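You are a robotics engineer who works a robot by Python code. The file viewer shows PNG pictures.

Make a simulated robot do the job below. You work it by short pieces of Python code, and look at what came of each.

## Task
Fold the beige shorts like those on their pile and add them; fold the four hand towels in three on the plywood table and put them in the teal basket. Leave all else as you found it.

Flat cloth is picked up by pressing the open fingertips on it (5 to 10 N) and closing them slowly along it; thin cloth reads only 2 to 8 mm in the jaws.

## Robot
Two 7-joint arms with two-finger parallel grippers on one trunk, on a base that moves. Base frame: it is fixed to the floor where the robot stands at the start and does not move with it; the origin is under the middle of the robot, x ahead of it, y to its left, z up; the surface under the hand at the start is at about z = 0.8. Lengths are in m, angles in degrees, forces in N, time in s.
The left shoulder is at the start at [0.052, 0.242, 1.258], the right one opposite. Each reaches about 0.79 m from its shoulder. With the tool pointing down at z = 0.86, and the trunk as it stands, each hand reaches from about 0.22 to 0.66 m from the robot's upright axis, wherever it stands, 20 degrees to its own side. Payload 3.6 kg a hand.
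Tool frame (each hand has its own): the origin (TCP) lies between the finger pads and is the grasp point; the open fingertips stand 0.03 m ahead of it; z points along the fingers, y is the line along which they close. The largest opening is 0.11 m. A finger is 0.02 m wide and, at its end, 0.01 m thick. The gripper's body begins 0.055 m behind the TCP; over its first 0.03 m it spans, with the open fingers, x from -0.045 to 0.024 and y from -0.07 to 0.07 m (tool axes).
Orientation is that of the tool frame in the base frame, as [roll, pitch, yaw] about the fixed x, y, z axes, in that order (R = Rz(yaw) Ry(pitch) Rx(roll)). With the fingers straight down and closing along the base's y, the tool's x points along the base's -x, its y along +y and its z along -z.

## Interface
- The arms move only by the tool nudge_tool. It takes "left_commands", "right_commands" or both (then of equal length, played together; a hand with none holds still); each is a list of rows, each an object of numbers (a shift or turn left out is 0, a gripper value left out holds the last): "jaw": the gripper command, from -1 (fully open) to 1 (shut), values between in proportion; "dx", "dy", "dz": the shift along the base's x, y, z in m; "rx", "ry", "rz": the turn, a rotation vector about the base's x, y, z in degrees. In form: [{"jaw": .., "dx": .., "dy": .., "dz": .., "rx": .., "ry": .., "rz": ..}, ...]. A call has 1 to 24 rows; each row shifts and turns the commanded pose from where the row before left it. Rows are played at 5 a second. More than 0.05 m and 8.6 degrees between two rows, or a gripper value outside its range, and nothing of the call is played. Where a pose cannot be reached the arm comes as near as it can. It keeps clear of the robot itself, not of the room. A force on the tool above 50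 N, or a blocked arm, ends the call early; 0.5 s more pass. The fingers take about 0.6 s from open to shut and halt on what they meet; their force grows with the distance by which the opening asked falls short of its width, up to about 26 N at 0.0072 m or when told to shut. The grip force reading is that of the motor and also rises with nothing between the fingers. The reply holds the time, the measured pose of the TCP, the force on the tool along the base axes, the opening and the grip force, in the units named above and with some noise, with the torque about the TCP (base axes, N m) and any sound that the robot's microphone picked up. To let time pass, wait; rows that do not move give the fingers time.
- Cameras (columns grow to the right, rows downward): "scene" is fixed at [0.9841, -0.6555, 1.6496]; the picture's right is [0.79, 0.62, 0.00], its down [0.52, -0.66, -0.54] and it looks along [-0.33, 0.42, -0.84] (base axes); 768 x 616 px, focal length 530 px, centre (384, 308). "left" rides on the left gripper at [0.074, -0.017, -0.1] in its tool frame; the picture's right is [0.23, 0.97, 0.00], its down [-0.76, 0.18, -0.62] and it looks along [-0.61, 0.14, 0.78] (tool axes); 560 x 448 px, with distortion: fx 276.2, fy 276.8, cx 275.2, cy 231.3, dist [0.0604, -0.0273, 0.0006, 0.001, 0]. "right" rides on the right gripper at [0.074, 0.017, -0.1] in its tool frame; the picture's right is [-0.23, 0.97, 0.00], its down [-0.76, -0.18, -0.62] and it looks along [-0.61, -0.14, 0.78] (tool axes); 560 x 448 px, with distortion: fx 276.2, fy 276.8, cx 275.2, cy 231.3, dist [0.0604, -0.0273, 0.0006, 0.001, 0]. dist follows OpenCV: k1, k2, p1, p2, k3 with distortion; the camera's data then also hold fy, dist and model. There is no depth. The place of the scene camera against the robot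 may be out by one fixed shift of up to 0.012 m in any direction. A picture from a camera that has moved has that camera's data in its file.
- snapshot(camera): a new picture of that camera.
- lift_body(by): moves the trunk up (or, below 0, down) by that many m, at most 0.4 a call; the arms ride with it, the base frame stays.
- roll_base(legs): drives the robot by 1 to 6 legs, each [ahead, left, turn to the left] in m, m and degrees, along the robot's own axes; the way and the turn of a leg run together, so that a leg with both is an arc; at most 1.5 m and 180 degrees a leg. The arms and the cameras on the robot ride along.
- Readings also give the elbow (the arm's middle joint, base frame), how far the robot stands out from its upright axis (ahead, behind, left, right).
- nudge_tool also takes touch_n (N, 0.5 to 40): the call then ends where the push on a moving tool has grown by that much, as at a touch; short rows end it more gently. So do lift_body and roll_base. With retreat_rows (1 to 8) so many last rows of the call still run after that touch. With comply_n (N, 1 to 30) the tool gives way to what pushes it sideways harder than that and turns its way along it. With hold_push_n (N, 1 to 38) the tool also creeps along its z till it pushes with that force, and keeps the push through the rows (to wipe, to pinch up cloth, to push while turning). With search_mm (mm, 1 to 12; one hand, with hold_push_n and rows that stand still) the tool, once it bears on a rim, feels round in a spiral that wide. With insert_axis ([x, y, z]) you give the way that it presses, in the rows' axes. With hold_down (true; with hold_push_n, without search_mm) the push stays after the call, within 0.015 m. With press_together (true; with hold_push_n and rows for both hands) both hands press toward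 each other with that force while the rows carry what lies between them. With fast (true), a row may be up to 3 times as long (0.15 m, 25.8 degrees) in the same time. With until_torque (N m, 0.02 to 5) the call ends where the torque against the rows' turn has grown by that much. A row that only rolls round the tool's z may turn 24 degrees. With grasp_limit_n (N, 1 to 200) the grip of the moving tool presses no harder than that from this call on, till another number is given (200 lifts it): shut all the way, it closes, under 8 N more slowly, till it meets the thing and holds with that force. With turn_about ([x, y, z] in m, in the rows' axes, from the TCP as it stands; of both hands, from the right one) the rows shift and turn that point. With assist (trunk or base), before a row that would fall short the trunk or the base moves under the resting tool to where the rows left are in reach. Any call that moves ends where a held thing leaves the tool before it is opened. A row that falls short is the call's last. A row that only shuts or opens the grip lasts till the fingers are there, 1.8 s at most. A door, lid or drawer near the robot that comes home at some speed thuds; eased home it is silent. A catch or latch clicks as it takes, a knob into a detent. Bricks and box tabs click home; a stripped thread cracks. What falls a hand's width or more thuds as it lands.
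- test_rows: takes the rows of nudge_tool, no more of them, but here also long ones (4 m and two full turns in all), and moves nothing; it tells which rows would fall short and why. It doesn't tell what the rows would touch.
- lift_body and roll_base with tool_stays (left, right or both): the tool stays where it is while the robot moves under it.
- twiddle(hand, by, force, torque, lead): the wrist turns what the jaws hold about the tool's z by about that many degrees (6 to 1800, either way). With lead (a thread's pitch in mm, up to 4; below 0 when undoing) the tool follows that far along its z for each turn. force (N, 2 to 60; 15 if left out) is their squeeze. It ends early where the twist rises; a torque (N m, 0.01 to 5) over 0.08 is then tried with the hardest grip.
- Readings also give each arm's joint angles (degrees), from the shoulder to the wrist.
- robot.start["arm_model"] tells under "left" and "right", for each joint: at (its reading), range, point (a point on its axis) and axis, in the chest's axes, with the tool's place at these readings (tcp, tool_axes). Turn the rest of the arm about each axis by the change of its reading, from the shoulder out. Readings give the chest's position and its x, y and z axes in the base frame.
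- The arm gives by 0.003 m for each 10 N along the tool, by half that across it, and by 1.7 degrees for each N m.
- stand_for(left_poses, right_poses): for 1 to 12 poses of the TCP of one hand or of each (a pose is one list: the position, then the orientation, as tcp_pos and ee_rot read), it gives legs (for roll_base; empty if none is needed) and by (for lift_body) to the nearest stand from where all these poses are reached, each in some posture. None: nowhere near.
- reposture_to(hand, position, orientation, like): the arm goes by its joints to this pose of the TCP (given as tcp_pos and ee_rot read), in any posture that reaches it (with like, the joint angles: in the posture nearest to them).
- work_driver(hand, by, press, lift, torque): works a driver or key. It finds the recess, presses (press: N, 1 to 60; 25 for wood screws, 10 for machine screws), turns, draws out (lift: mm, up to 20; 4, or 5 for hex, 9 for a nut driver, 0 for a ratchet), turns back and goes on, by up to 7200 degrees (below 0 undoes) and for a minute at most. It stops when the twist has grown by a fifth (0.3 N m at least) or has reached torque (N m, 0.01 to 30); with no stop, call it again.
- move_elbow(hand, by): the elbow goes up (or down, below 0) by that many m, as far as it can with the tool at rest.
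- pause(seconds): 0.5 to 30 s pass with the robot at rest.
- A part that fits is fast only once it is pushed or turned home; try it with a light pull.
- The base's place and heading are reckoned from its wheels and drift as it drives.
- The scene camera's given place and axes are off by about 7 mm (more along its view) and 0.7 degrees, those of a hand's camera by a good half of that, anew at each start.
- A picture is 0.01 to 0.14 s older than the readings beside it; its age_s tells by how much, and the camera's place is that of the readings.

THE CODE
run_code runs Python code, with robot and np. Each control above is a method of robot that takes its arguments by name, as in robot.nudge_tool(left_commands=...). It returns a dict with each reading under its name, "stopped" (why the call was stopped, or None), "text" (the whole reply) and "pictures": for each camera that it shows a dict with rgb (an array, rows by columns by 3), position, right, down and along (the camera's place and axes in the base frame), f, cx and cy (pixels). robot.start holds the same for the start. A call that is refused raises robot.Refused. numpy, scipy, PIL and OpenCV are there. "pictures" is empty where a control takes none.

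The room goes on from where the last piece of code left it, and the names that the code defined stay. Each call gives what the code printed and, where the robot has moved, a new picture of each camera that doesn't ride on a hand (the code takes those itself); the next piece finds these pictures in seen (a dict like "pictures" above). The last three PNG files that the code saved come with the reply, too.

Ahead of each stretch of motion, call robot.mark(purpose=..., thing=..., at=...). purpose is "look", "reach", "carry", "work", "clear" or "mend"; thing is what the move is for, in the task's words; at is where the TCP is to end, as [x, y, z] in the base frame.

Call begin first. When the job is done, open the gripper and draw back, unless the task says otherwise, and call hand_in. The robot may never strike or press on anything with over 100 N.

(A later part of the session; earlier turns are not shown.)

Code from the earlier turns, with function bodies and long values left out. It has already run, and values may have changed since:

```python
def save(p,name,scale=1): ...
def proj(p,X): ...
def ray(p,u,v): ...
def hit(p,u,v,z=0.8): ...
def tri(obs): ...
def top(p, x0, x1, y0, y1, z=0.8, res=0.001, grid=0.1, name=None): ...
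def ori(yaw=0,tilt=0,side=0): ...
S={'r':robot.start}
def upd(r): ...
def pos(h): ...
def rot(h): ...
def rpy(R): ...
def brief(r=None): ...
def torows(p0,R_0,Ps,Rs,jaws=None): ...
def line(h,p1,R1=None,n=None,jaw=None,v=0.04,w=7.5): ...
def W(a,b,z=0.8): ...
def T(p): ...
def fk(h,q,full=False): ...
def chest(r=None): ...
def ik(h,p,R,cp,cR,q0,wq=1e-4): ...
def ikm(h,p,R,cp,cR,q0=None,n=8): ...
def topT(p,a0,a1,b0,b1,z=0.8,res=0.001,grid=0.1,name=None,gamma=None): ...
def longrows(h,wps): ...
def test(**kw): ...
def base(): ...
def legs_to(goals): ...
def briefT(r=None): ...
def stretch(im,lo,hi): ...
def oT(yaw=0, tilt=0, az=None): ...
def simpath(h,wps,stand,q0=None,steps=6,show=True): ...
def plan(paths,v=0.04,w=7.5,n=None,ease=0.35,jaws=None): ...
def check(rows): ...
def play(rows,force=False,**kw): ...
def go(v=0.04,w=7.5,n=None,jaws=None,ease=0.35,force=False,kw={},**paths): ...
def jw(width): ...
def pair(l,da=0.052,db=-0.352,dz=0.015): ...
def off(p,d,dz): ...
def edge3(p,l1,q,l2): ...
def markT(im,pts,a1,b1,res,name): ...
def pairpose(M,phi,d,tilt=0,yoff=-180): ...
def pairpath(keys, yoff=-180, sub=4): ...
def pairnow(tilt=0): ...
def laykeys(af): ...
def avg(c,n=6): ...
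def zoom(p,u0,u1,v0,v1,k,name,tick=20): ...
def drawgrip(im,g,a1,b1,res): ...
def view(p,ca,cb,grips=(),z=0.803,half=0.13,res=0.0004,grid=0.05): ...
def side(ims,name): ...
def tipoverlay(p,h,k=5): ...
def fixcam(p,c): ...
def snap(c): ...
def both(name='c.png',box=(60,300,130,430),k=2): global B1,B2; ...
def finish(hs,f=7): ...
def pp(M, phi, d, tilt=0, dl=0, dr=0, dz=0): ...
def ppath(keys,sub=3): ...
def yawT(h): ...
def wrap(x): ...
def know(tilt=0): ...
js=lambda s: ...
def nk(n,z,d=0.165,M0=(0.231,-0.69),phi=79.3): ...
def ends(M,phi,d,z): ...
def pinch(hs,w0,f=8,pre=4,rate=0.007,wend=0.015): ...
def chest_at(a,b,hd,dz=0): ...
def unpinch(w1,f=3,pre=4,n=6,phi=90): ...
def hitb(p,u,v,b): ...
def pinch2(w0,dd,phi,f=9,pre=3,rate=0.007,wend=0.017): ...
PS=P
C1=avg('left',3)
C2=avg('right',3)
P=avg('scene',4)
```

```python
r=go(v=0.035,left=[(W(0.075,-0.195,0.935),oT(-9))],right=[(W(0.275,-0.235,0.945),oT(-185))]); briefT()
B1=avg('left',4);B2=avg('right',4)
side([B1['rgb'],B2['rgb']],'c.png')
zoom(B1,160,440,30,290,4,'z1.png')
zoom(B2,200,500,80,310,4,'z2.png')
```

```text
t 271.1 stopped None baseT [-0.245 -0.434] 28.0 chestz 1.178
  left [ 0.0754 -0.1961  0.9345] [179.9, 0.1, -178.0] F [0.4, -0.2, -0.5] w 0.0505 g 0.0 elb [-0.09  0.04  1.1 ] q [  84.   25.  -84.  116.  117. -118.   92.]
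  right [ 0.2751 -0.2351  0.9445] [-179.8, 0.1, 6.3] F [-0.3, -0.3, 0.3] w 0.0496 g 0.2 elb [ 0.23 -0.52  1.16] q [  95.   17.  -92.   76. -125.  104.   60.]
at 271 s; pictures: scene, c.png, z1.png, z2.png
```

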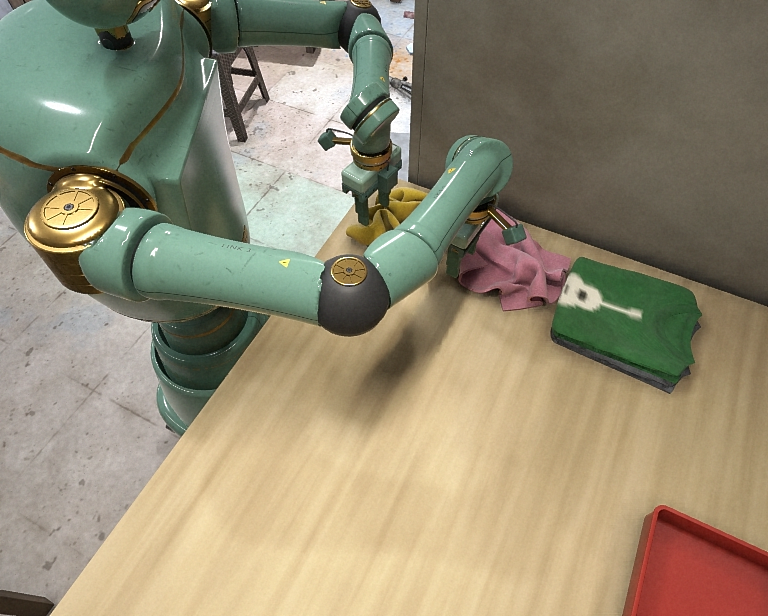

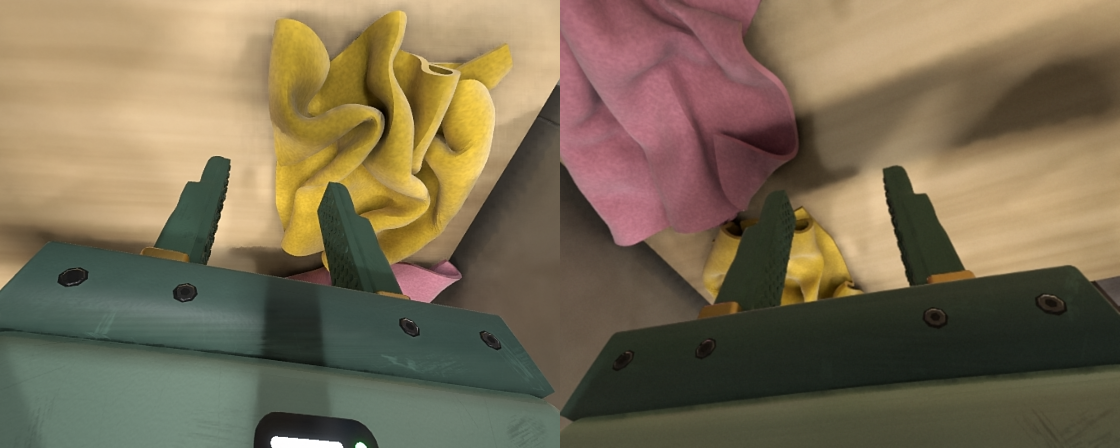

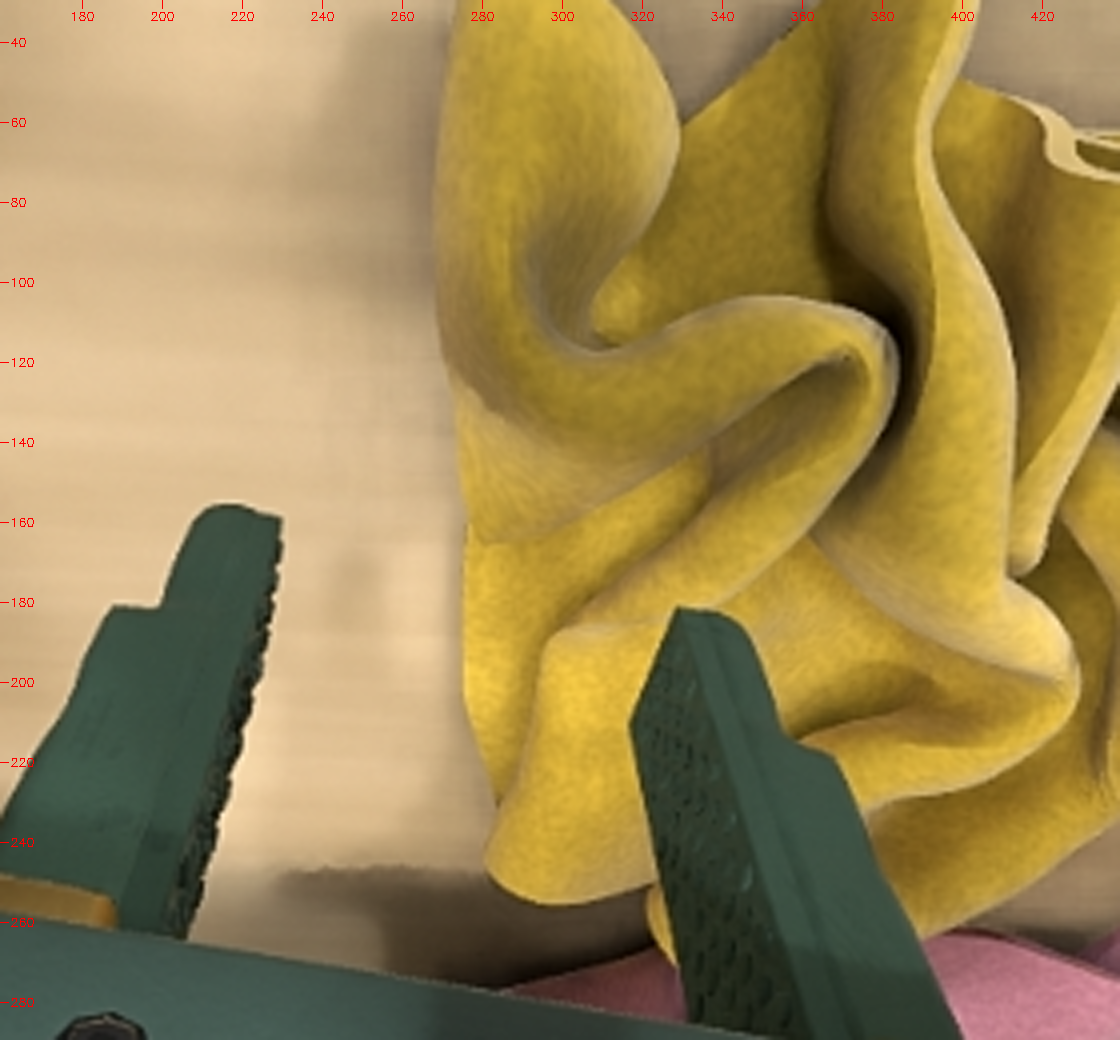

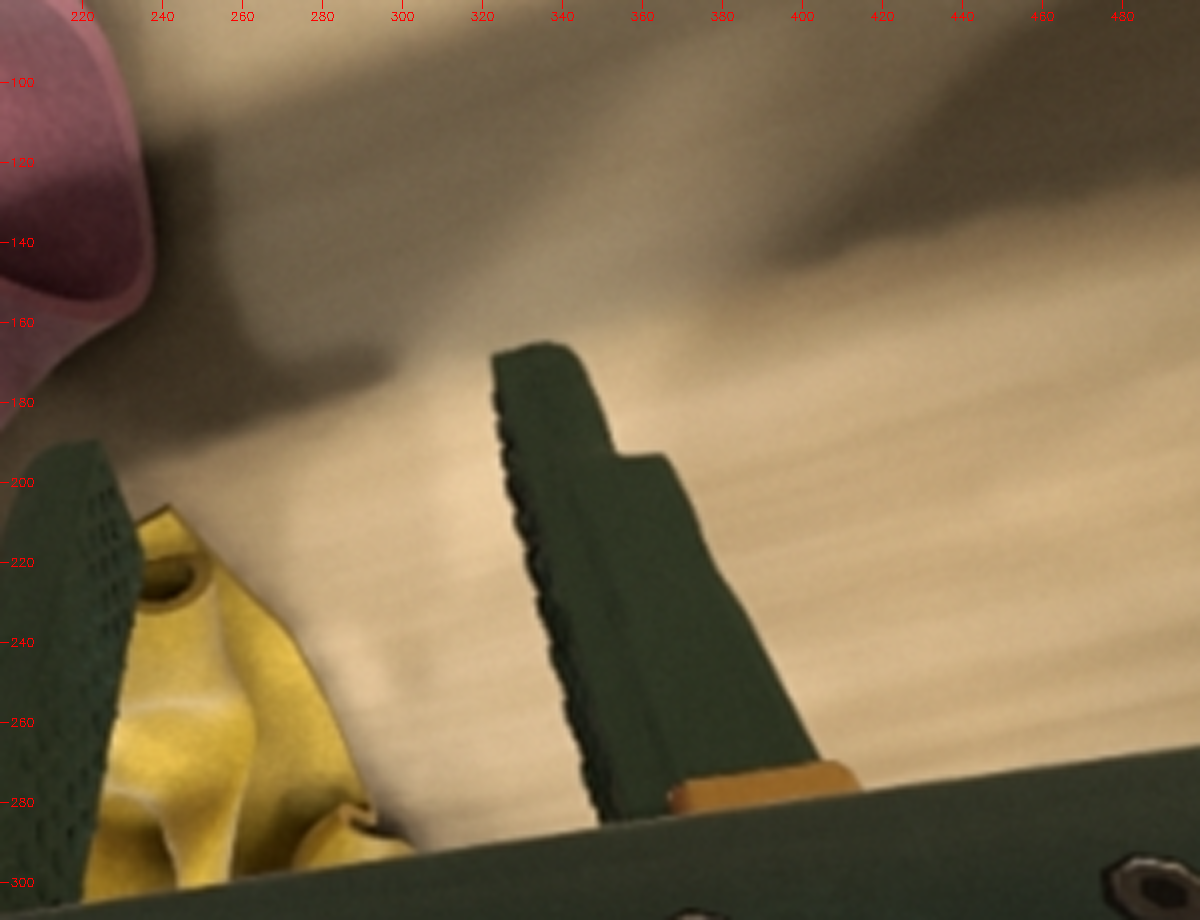

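```python
B1=avg('left',10)
zoom(B1,255,525,0,150,5,'z1.png',tick=10)
zoom(C1,345,525,115,295,6,'z2.png',tick=10)
B2=avg('right',10)
zoom(B2,140,320,190,320,7,'z3.png',tick=10)
```

```text
at 271 s; pictures: z1.png, z2.png, z3.png
```

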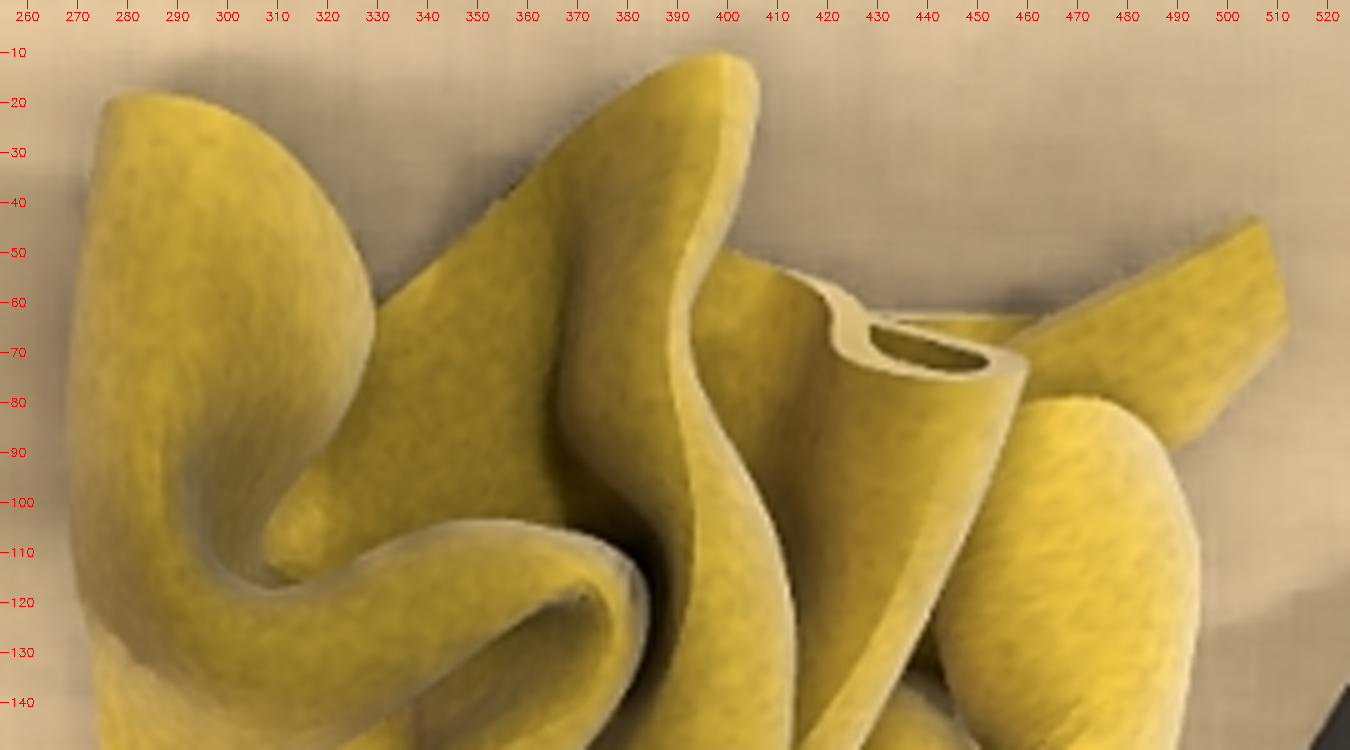

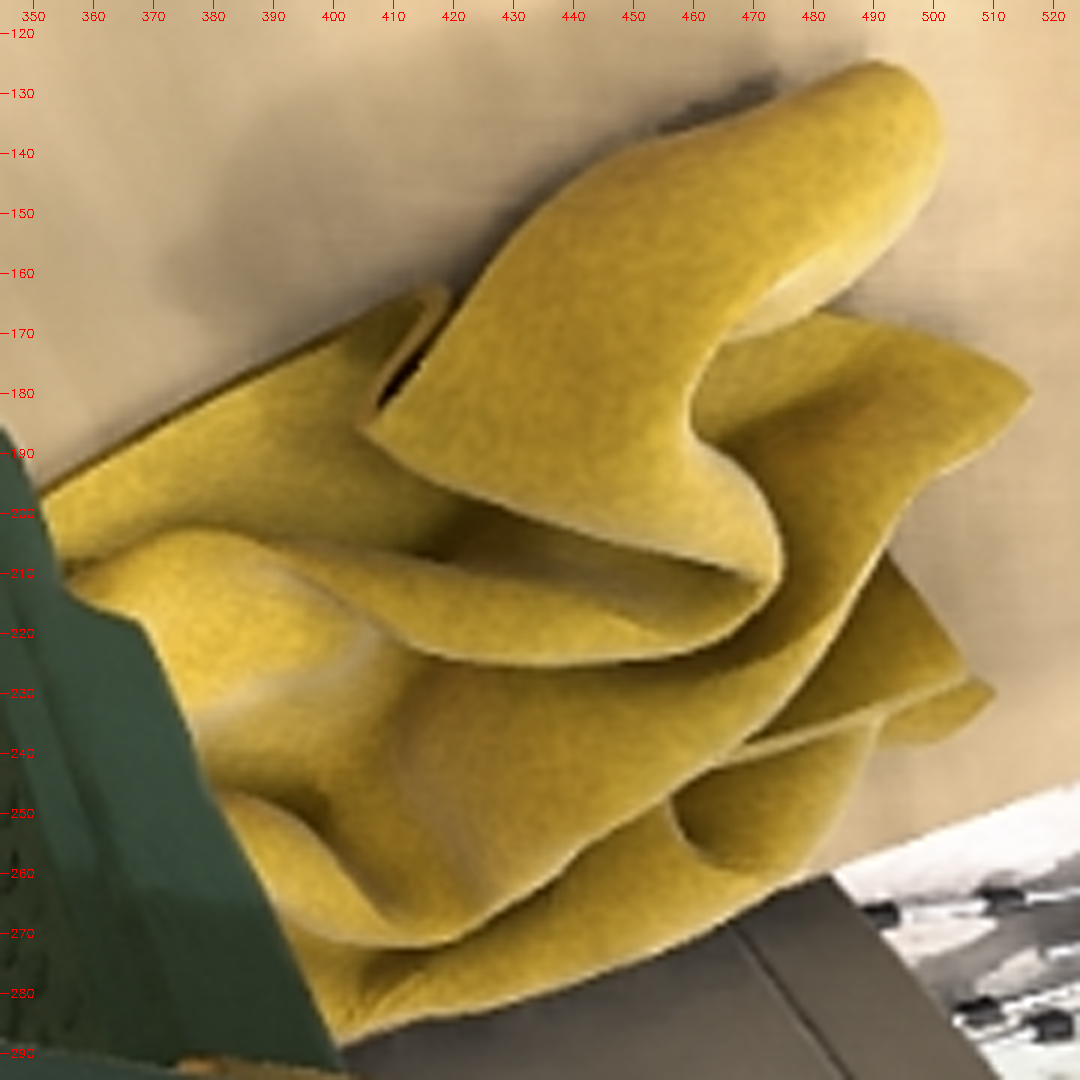

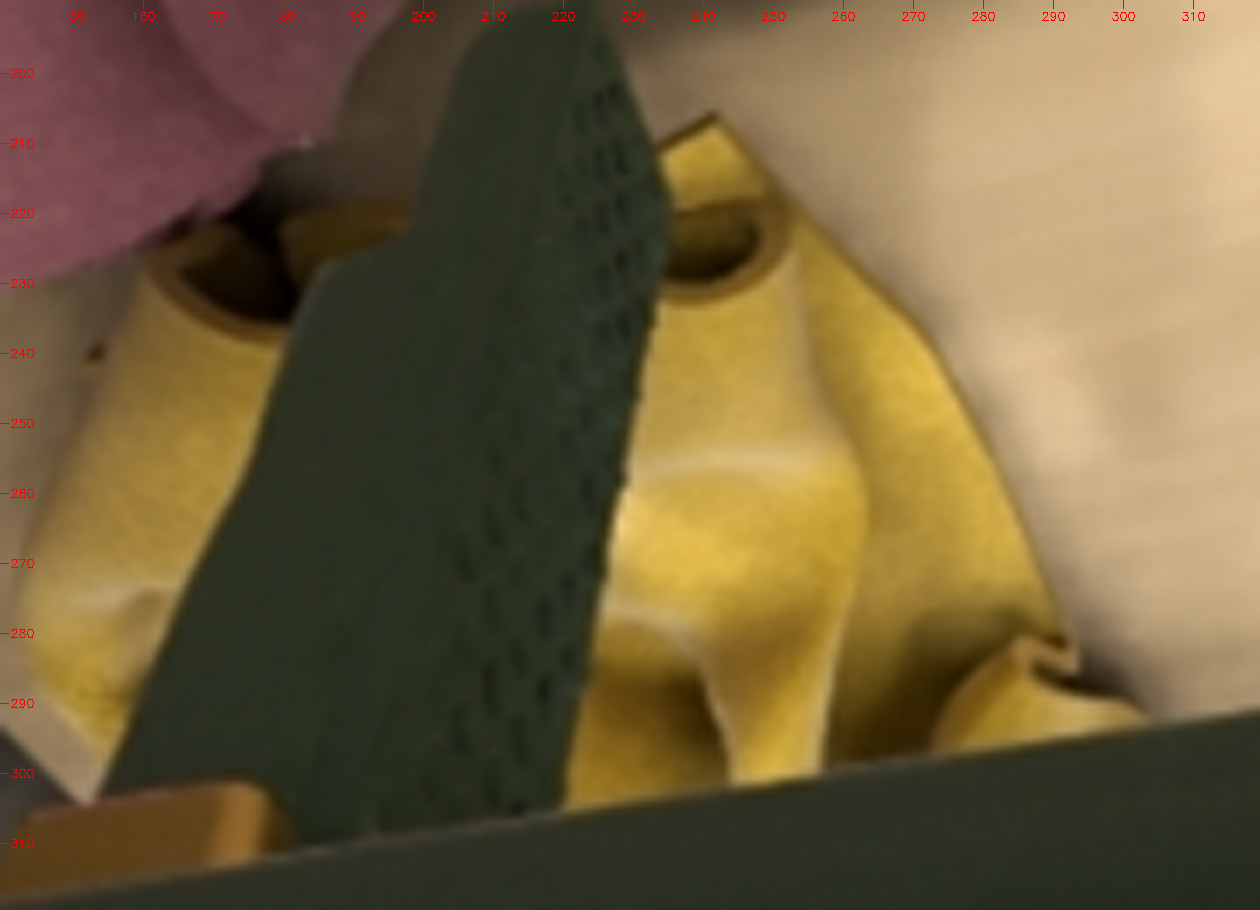

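```python
print('Y2 tip',T(hit(B2,242,206,0.803)),T(hit(PS,435.5,262.5,0.803)))
print('long edge',T(hit(B2,234,211,0.803)),T(hit(PS,437,252,0.803)))
print('hem',[T(hit(B2,u,v,0.803))[:2].round(3) for u,v in [(252,218),(271,237),(283,260),(292,281)]])
print('hem L',[T(hit(B1,u,v,0.803))[:2].round(3) for u,v in [(284,230),(275,203),(275,160)]])
for nm,o in [('pleat mouth right',[(B2,253,221),(B1,281,245)]),('pleat mouth top',[(B2,240,232),(B1,298,255)]),('crest Y1',[(B2,286,281),(B1,279,165),(C1,404,186)]),('pleat elbow',[(B2,262,262),(B1,294,200)]),('dome tip',[(B1,285,18),(C1,496,126)])]:
    X,e=tri(o); print(nm,T(X).round(3),e)
side([view(B2,0.2,-0.17,z=0.803,half=0.08,res=0.00025),view(B2,0.2,-0.17,z=0.825,half=0.08,res=0.00025)],'v.png')
side([view(B1,0.12,-0.14,z=0.803,half=0.14,res=0.0004),view(B1,0.12,-0.14,z=0.83,half=0.14,res=0.0004)],'v2.png')
```

```text
Y2 tip [ 0.2091162  -0.17625906  0.803     ] [ 0.23310677 -0.18723647  0.803     ]
long edge [ 0.20587935 -0.16585624  0.803     ] [ 0.22491416 -0.16138848  0.803     ]
hem [array([ 0.192, -0.181]), array([ 0.16 , -0.192]), array([ 0.121, -0.194]), array([ 0.082, -0.194])]
hem L [array([ 0.184, -0.179]), array([ 0.151, -0.191]), array([ 0.106, -0.194])]
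pleat mouth right [ 0.195 -0.183  0.815] [array([-1.3,  0.3]), array([-1.2, -0.4])]
pleat mouth top [ 0.195 -0.167  0.828] [array([-3.4,  1.1]), array([-3.2, -1.2])]
crest Y1 [ 0.102 -0.19   0.823] [array([-1.2,  2.8]), array([1.5, 0.8]), array([-3., -3.])]
pleat elbow [ 0.138 -0.174  0.816] [array([ 0.2, -0.1]), array([0.3, 0.1])]
dome tip [ 0.007 -0.195  0.815] [array([-0.1, -0.3]), array([-0.1,  0.2])]
at 271 s; pictures: v.png, v2.png
```

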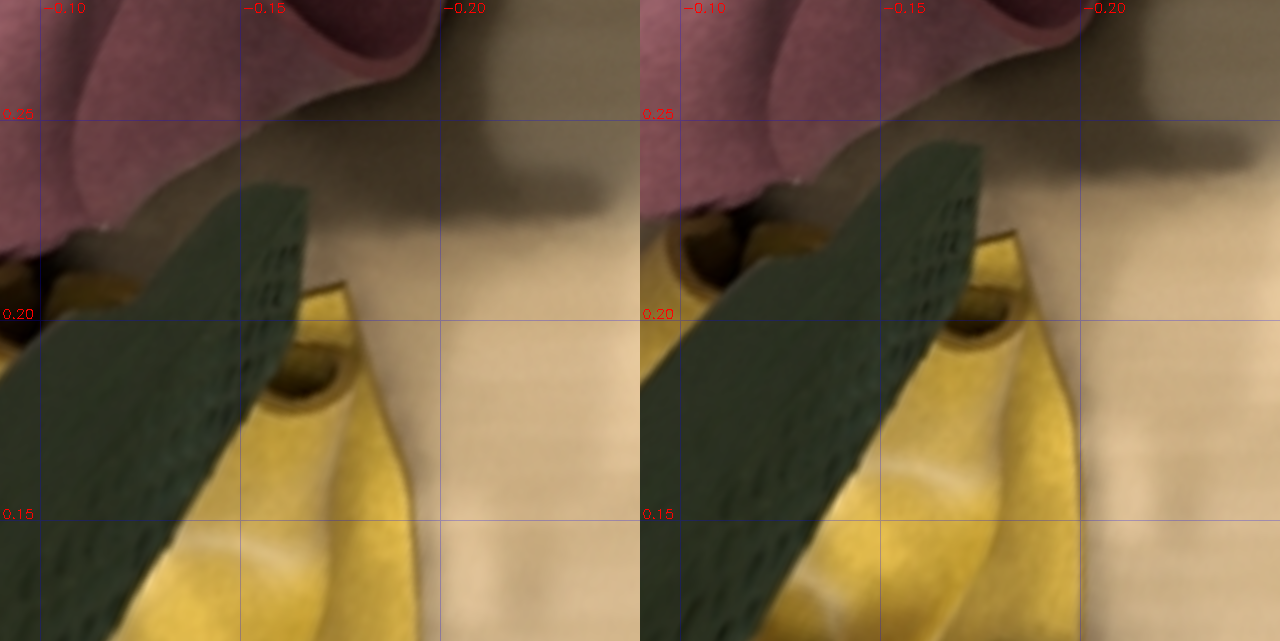

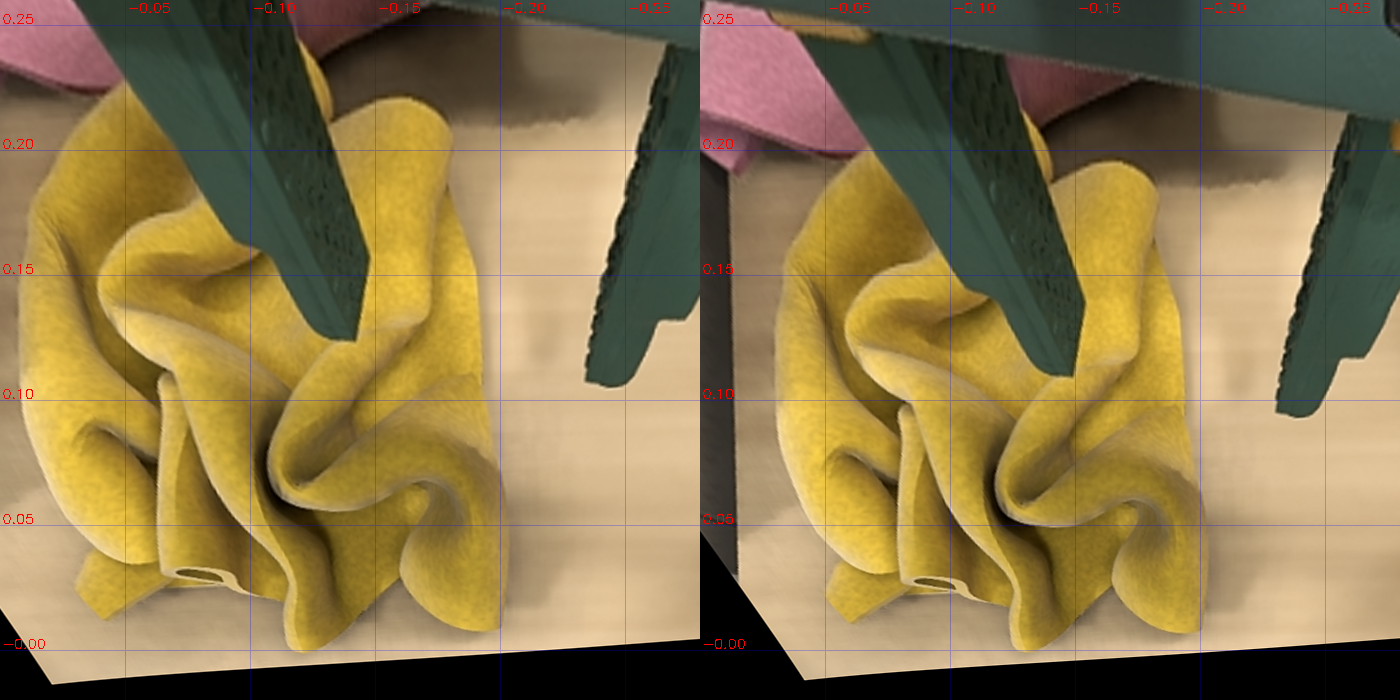

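```python
nrm=np.array([np.cos(np.radians(108)),np.sin(np.radians(108))]); hem=np.array([np.cos(np.radians(198)),np.sin(np.radians(198))])
Y2=np.array([0.209,-0.176]); G=Y2+0.015*hem+0.015*nrm
robot.mark(purpose='reach',thing='yellow hand towel',at=[float(x) for x in W(*G,0.834)])
RR=oT(-162); RL=oT(-9)
r=go(v=0.025,jaws={'right':lambda x: jw(0.05-0.023*min(1,2*x))},
     right=[(W(*(G-0.05*nrm),0.885),RR),(W(*(G-0.047*nrm),0.846),RR)],
     left=[(W(0.04,-0.21,0.938),RL),(W(0.03,-0.212,0.94),RL)]); briefT()
B2=avg('right',5)
zoom(B2,130,430,60,300,4,'z2.png')
side([view(B2,0.2,-0.17,[(*G,-162,0.027)],z=0.803,half=0.08,res=0.00025)],'v.png')
```

```text
t 272.8 stopped None baseT [-0.245 -0.434] 28.0 chestz 1.178
  left [ 0.0295 -0.2123  0.9405] [-179.9, -0.1, -177.5] F [0.3, 0.0, -0.5] w 0.0505 g 0.1 elb [-0.09  0.05  1.11] q [  86.   27.  -87.  126.  118. -116.  100.]
  right [ 0.2046 -0.2115  0.8463] [179.6, 0.0, 29.0] F [-0.6, -0.5, 0.3] w 0.0266 g 0.1 elb [ 0.22 -0.49  1.1 ] q [  86.   10.  -98.   78. -129.   94.   52.]
at 273 s; pictures: scene, z2.png, v.png
```

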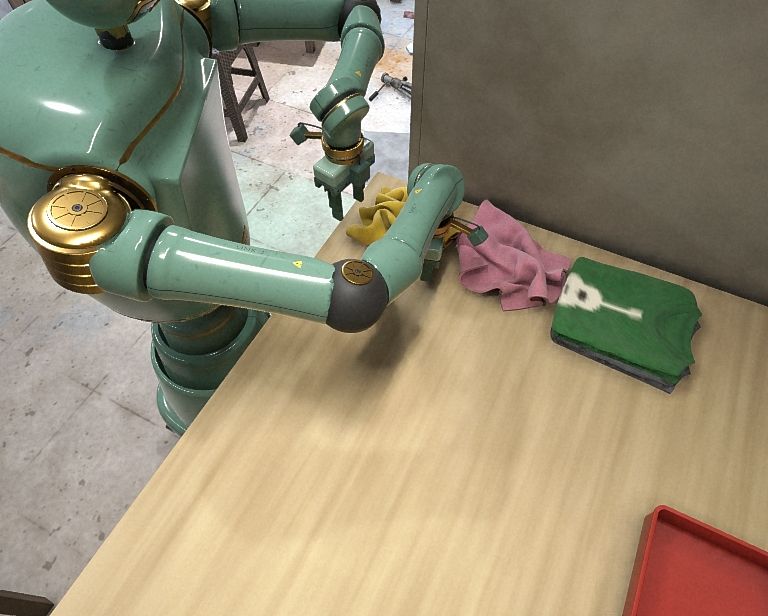

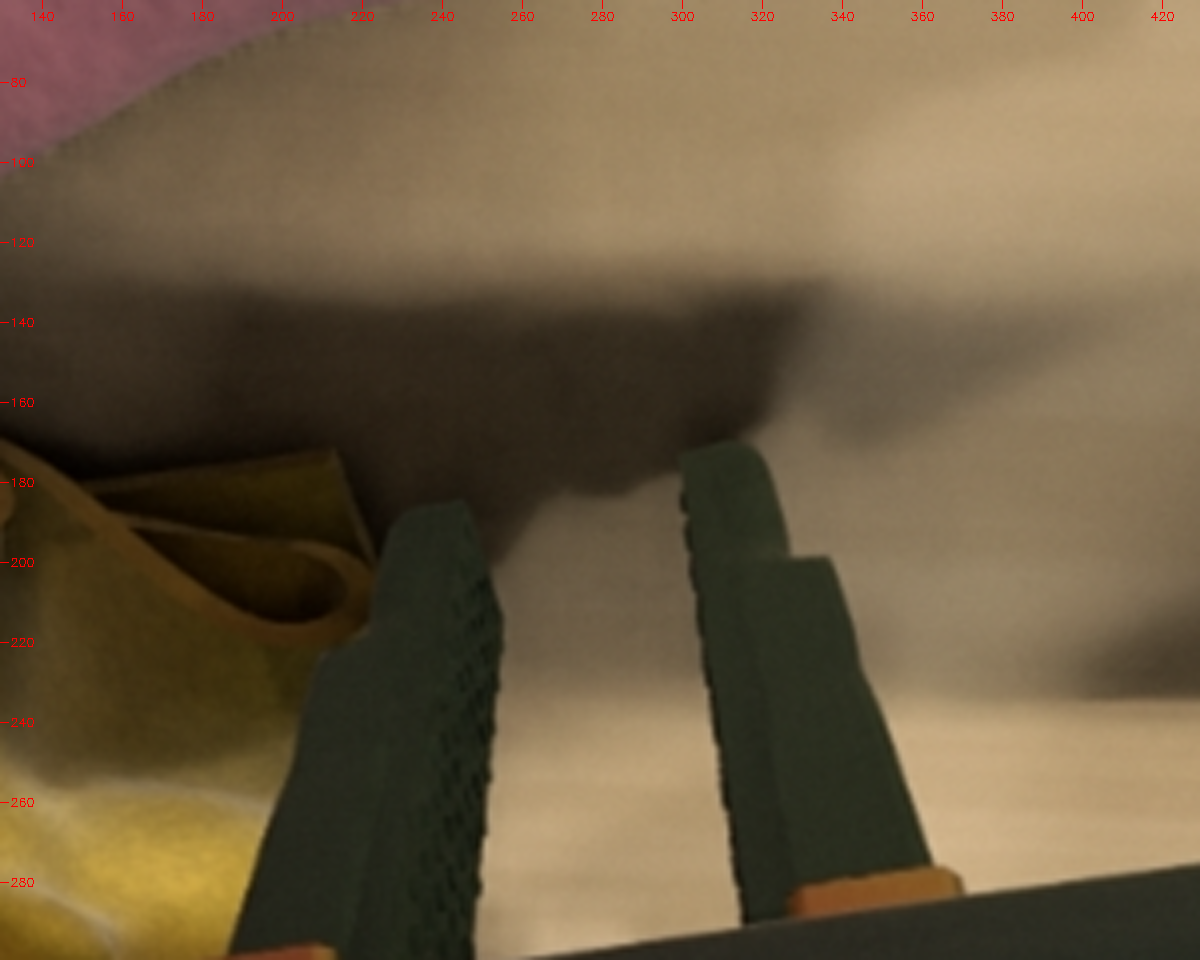

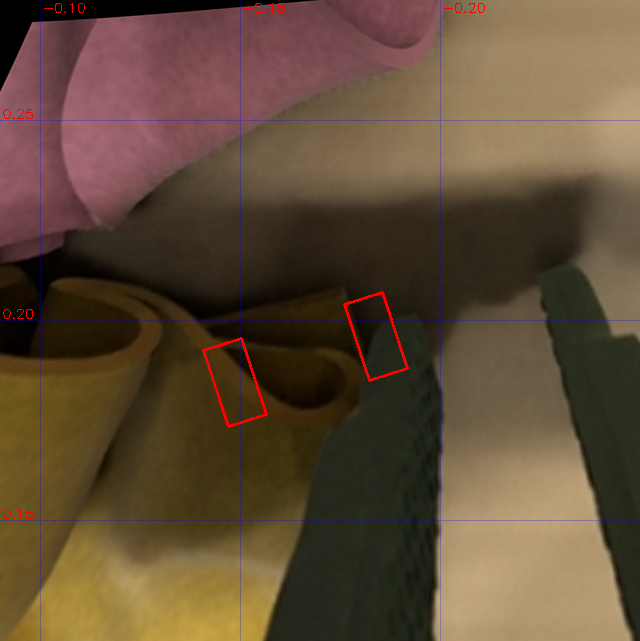

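```python
r=go(v=0.012,right=[(W(*(G-0.04*nrm),0.841),RR),(W(*(G+0.002*nrm),0.840),RR)]); briefT()
B2=avg('right',5); B=dict(B2); B['rgb']=(255*np.clip(B2['rgb']/170.,0,1)**0.6).astype(np.uint8)
zoom(B,130,430,60,300,4,'z2.png')
side([view(B,0.2,-0.17,[(*G,-162,0.027)],z=0.803,half=0.08,res=0.00025)],'v.png')
```

```text
t 274.2 stopped None baseT [-0.245 -0.434] 28.0 chestz 1.178
  left [ 0.0297 -0.2123  0.9404] [-179.8, -0.1, -177.5] F [0.4, 0.0, -1.0] w 0.0505 g 0.1 elb [-0.09  0.05  1.11] q [  86.   27.  -87.  126.  118. -116.  100.]
  right [ 0.1901 -0.1645  0.8396] [-179.8, -0.4, 29.0] F [-0.1, -0.5, 0.2] w 0.0264 g 0.1 elb [ 0.19 -0.45  1.1 ] q [  85.    1.  -97.   67. -128.   93.   51.]
at 275 s; pictures: scene, z2.png, v.png
```

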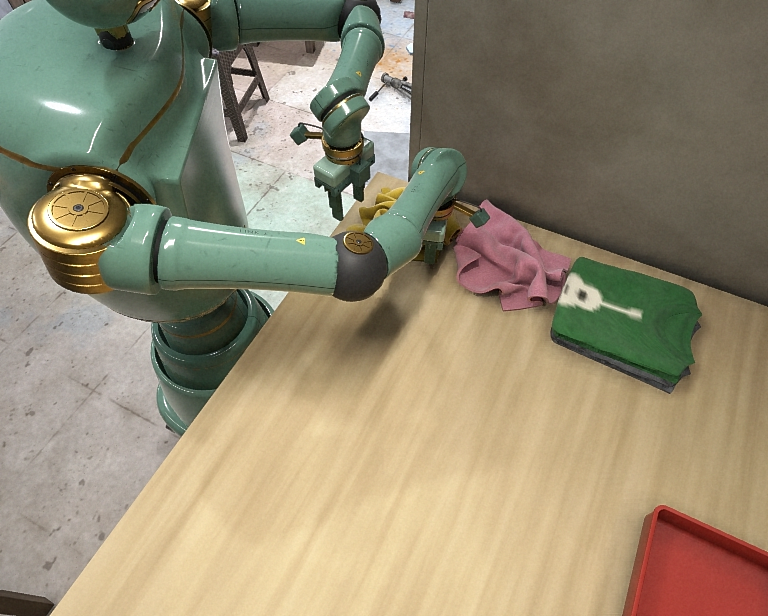

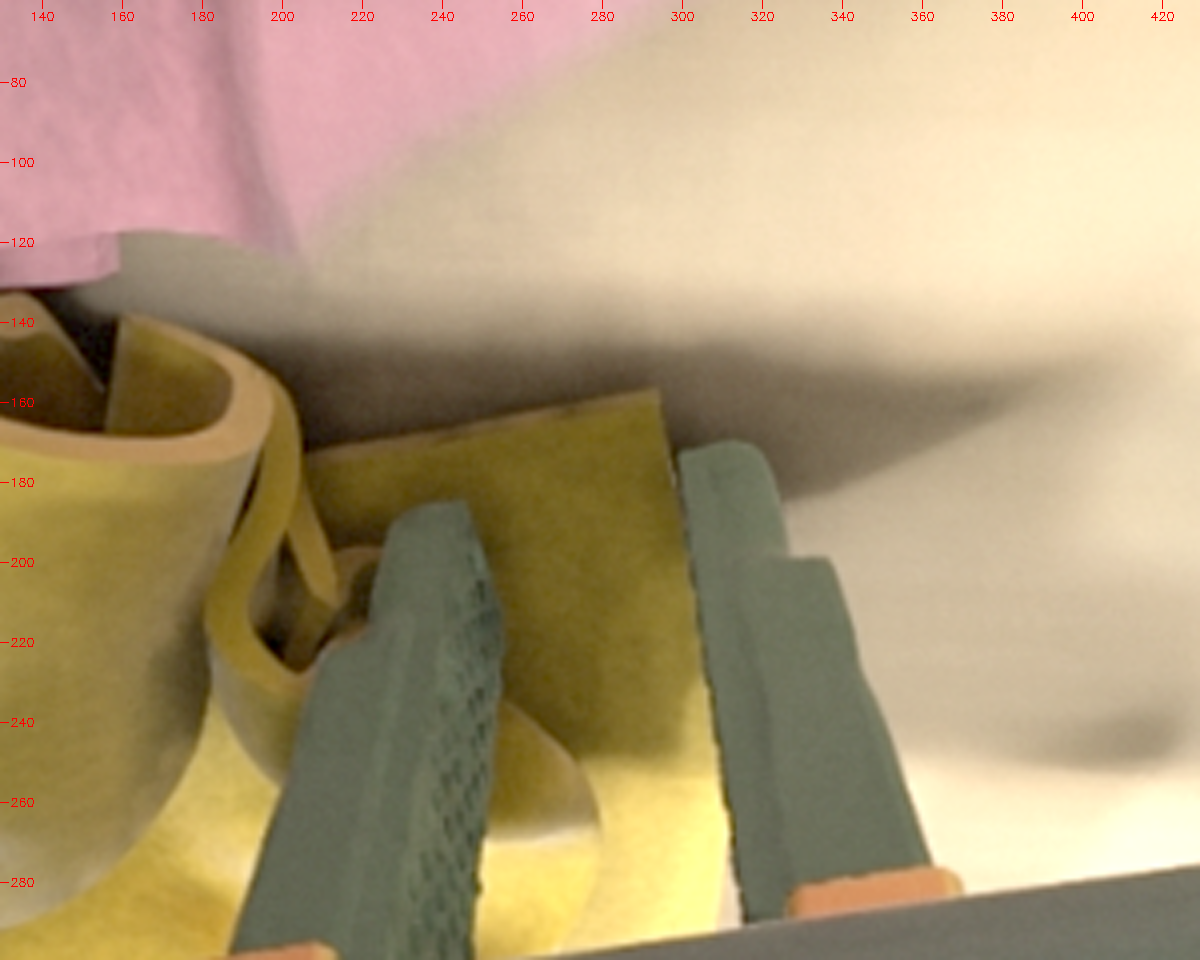

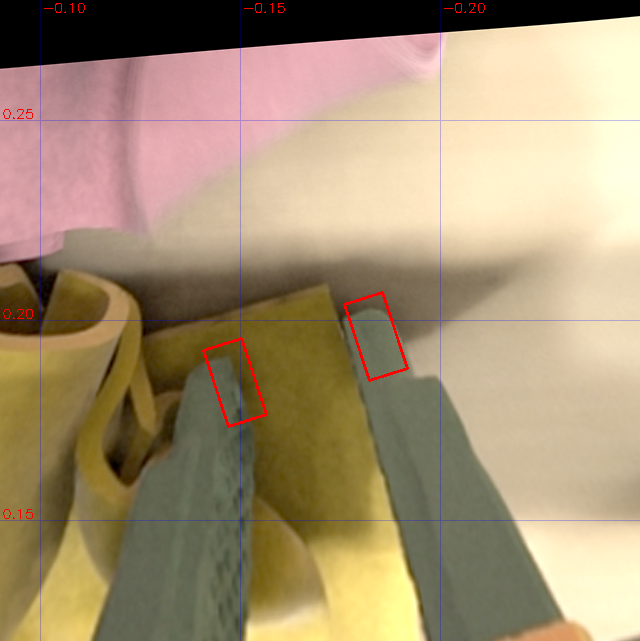

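```python
r=go(n=2,right=[(W(*(G+0.007*nrm),0.838),RR)])
r=pinch(['right'],0.027,pre=3); briefT()
B2=avg('right',3); B=dict(B2); B['rgb']=(255*np.clip(B2['rgb']/170.,0,1)**0.6).astype(np.uint8)
zoom(B,160,400,100,300,4,'z2.png')
```

```text
t 282.6 stopped None baseT [-0.245 -0.434] 28.0 chestz 1.1779
  left [ 0.0293 -0.2126  0.9407] [-179.9, -0.1, -177.5] F [0.6, -0.6, -0.3] w 0.0505 g 0.0 elb [-0.09  0.05  1.11] q [  86.   27.  -87.  126.  118. -116.  100.]
  right [ 0.1875 -0.1594  0.8334] [-179.6, 0.3, 29.6] F [0.0, -1.0, 8.4] w 0.0059 g 3.6 elb [ 0.18 -0.44  1.09] q [  84.   -1.  -97.   64. -128.   92.   49.]
at 283 s; pictures: scene, z2.png
```

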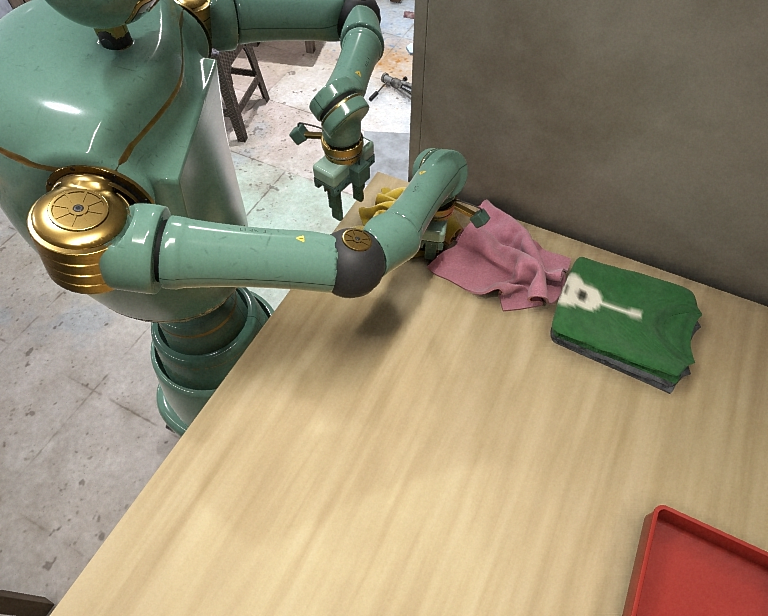

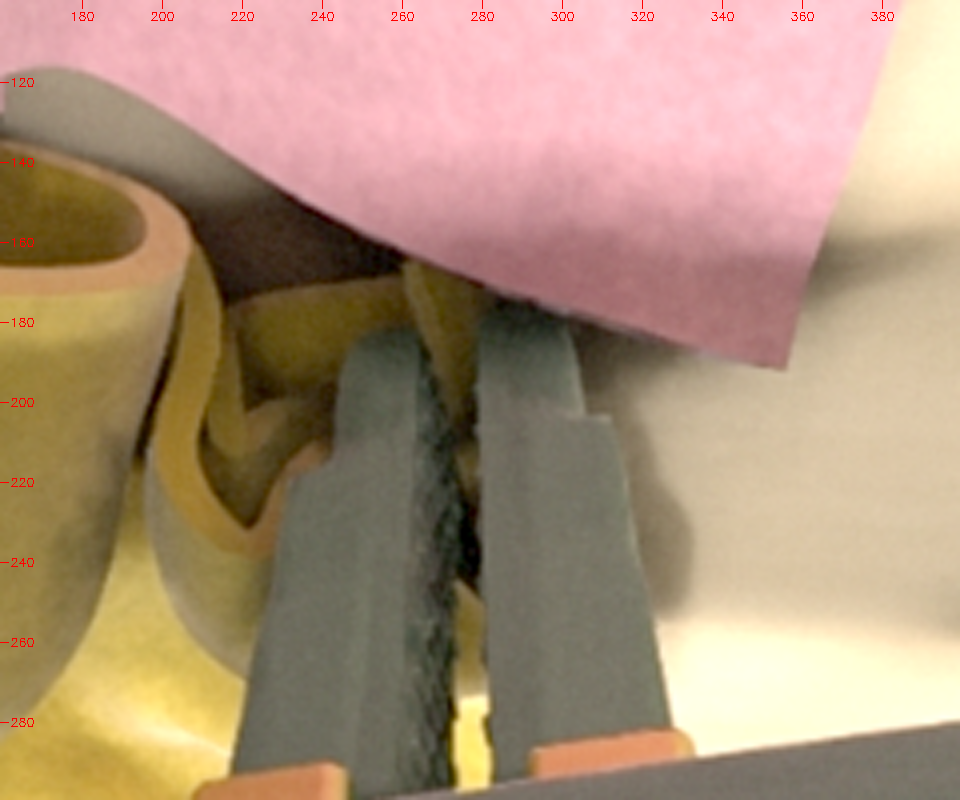

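```python
robot.mark(purpose='carry',thing='yellow hand towel',at=[float(x) for x in W(0.28,-0.38,0.96)])
r=go(v=0.025,jaws={'right':1.0},right=[(W(0.178,-0.165,0.875),RR),(W(0.2,-0.24,0.935),oT(-175)),(W(0.28,-0.38,0.96),oT(-205))]); briefT()
B1=avg('left',4);B2=avg('right',4); P=avg('scene',4)
side([B1['rgb'],B2['rgb']],'c.png')
zoom(P,300,580,170,380,4,'z.png')
```

```text
t 286.5 stopped None baseT [-0.245 -0.434] 28.0 chestz 1.1779
  left [ 0.0297 -0.2123  0.9404] [-179.8, -0.1, -177.5] F [0.4, -0.2, -0.6] w 0.0505 g 0.1 elb [-0.09  0.05  1.11] q [  86.   27.  -87.  126.  118. -116.  100.]
  right [ 0.28   -0.3804  0.9564] [179.4, -0.2, -14.1] F [-0.5, -0.3, -0.3] w 0.0038 g 25.8 elb [ 0.24 -0.67  1.16] q [  96.   43.  -91.  104. -127.  107.   80.]
at 287 s; pictures: scene, c.png, z.png
```

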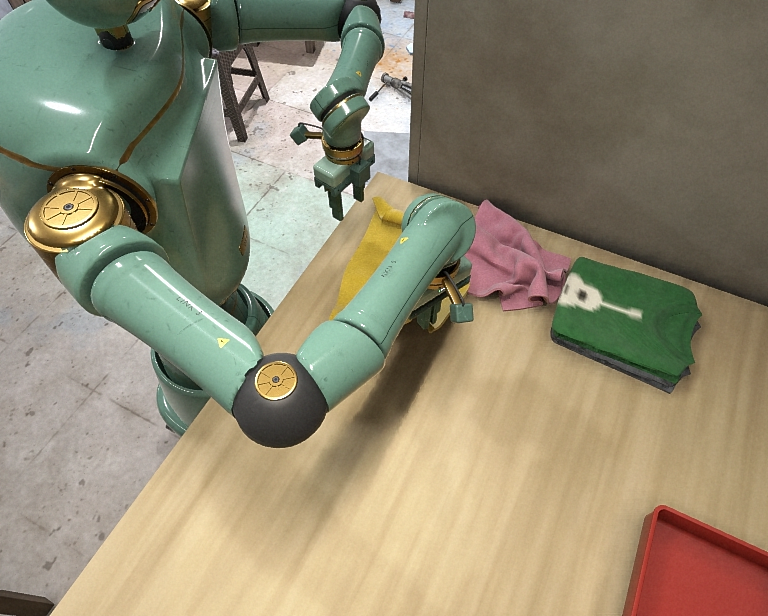

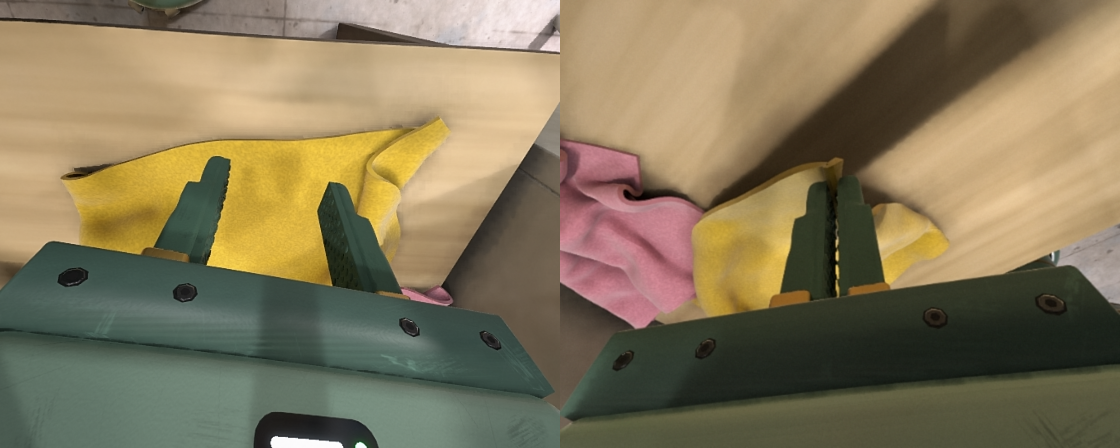

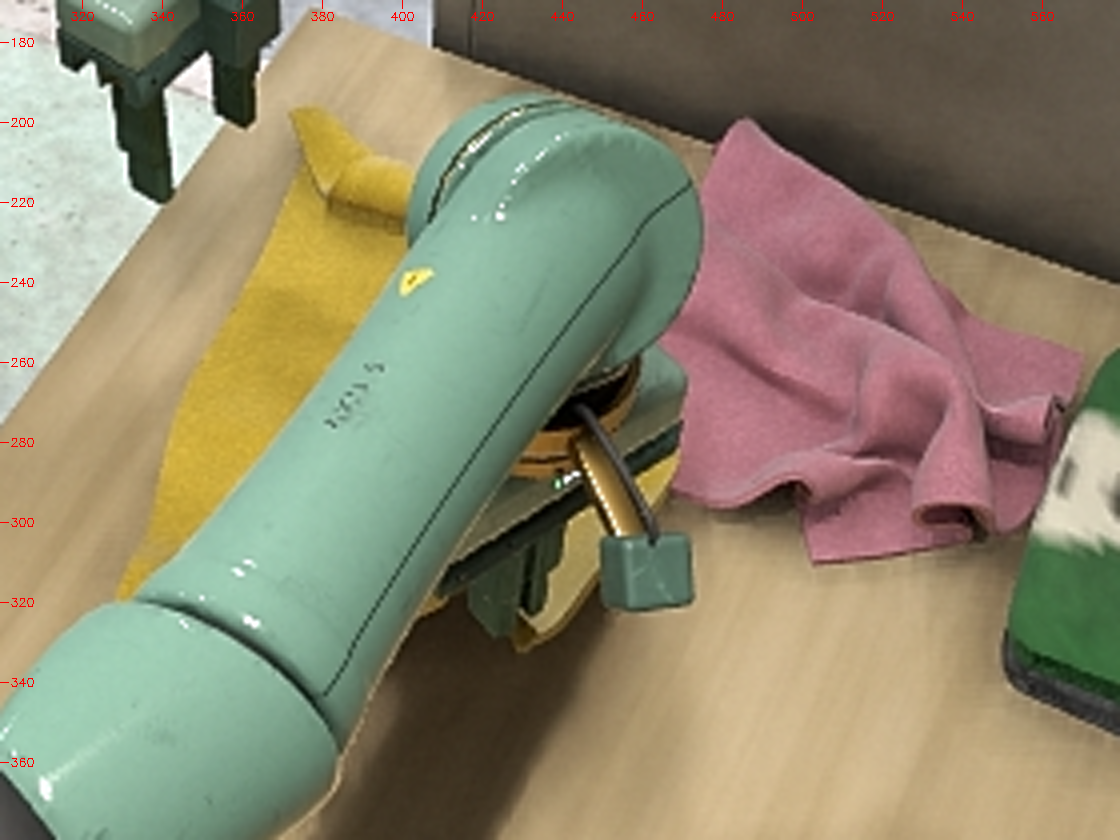

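```python
B1=avg('left',8)
zoom(B1,40,200,130,260,7,'z1.png',tick=10)
topT(B1,-0.02,0.3,-0.48,0.0,z=0.805,res=0.0005,grid=0.05,name='v.png')
B2=avg('right',6)
zoom(B2,280,410,170,290,7,'z2.png',tick=10)
```

```text
at 287 s; pictures: z1.png, v.png, z2.png
```

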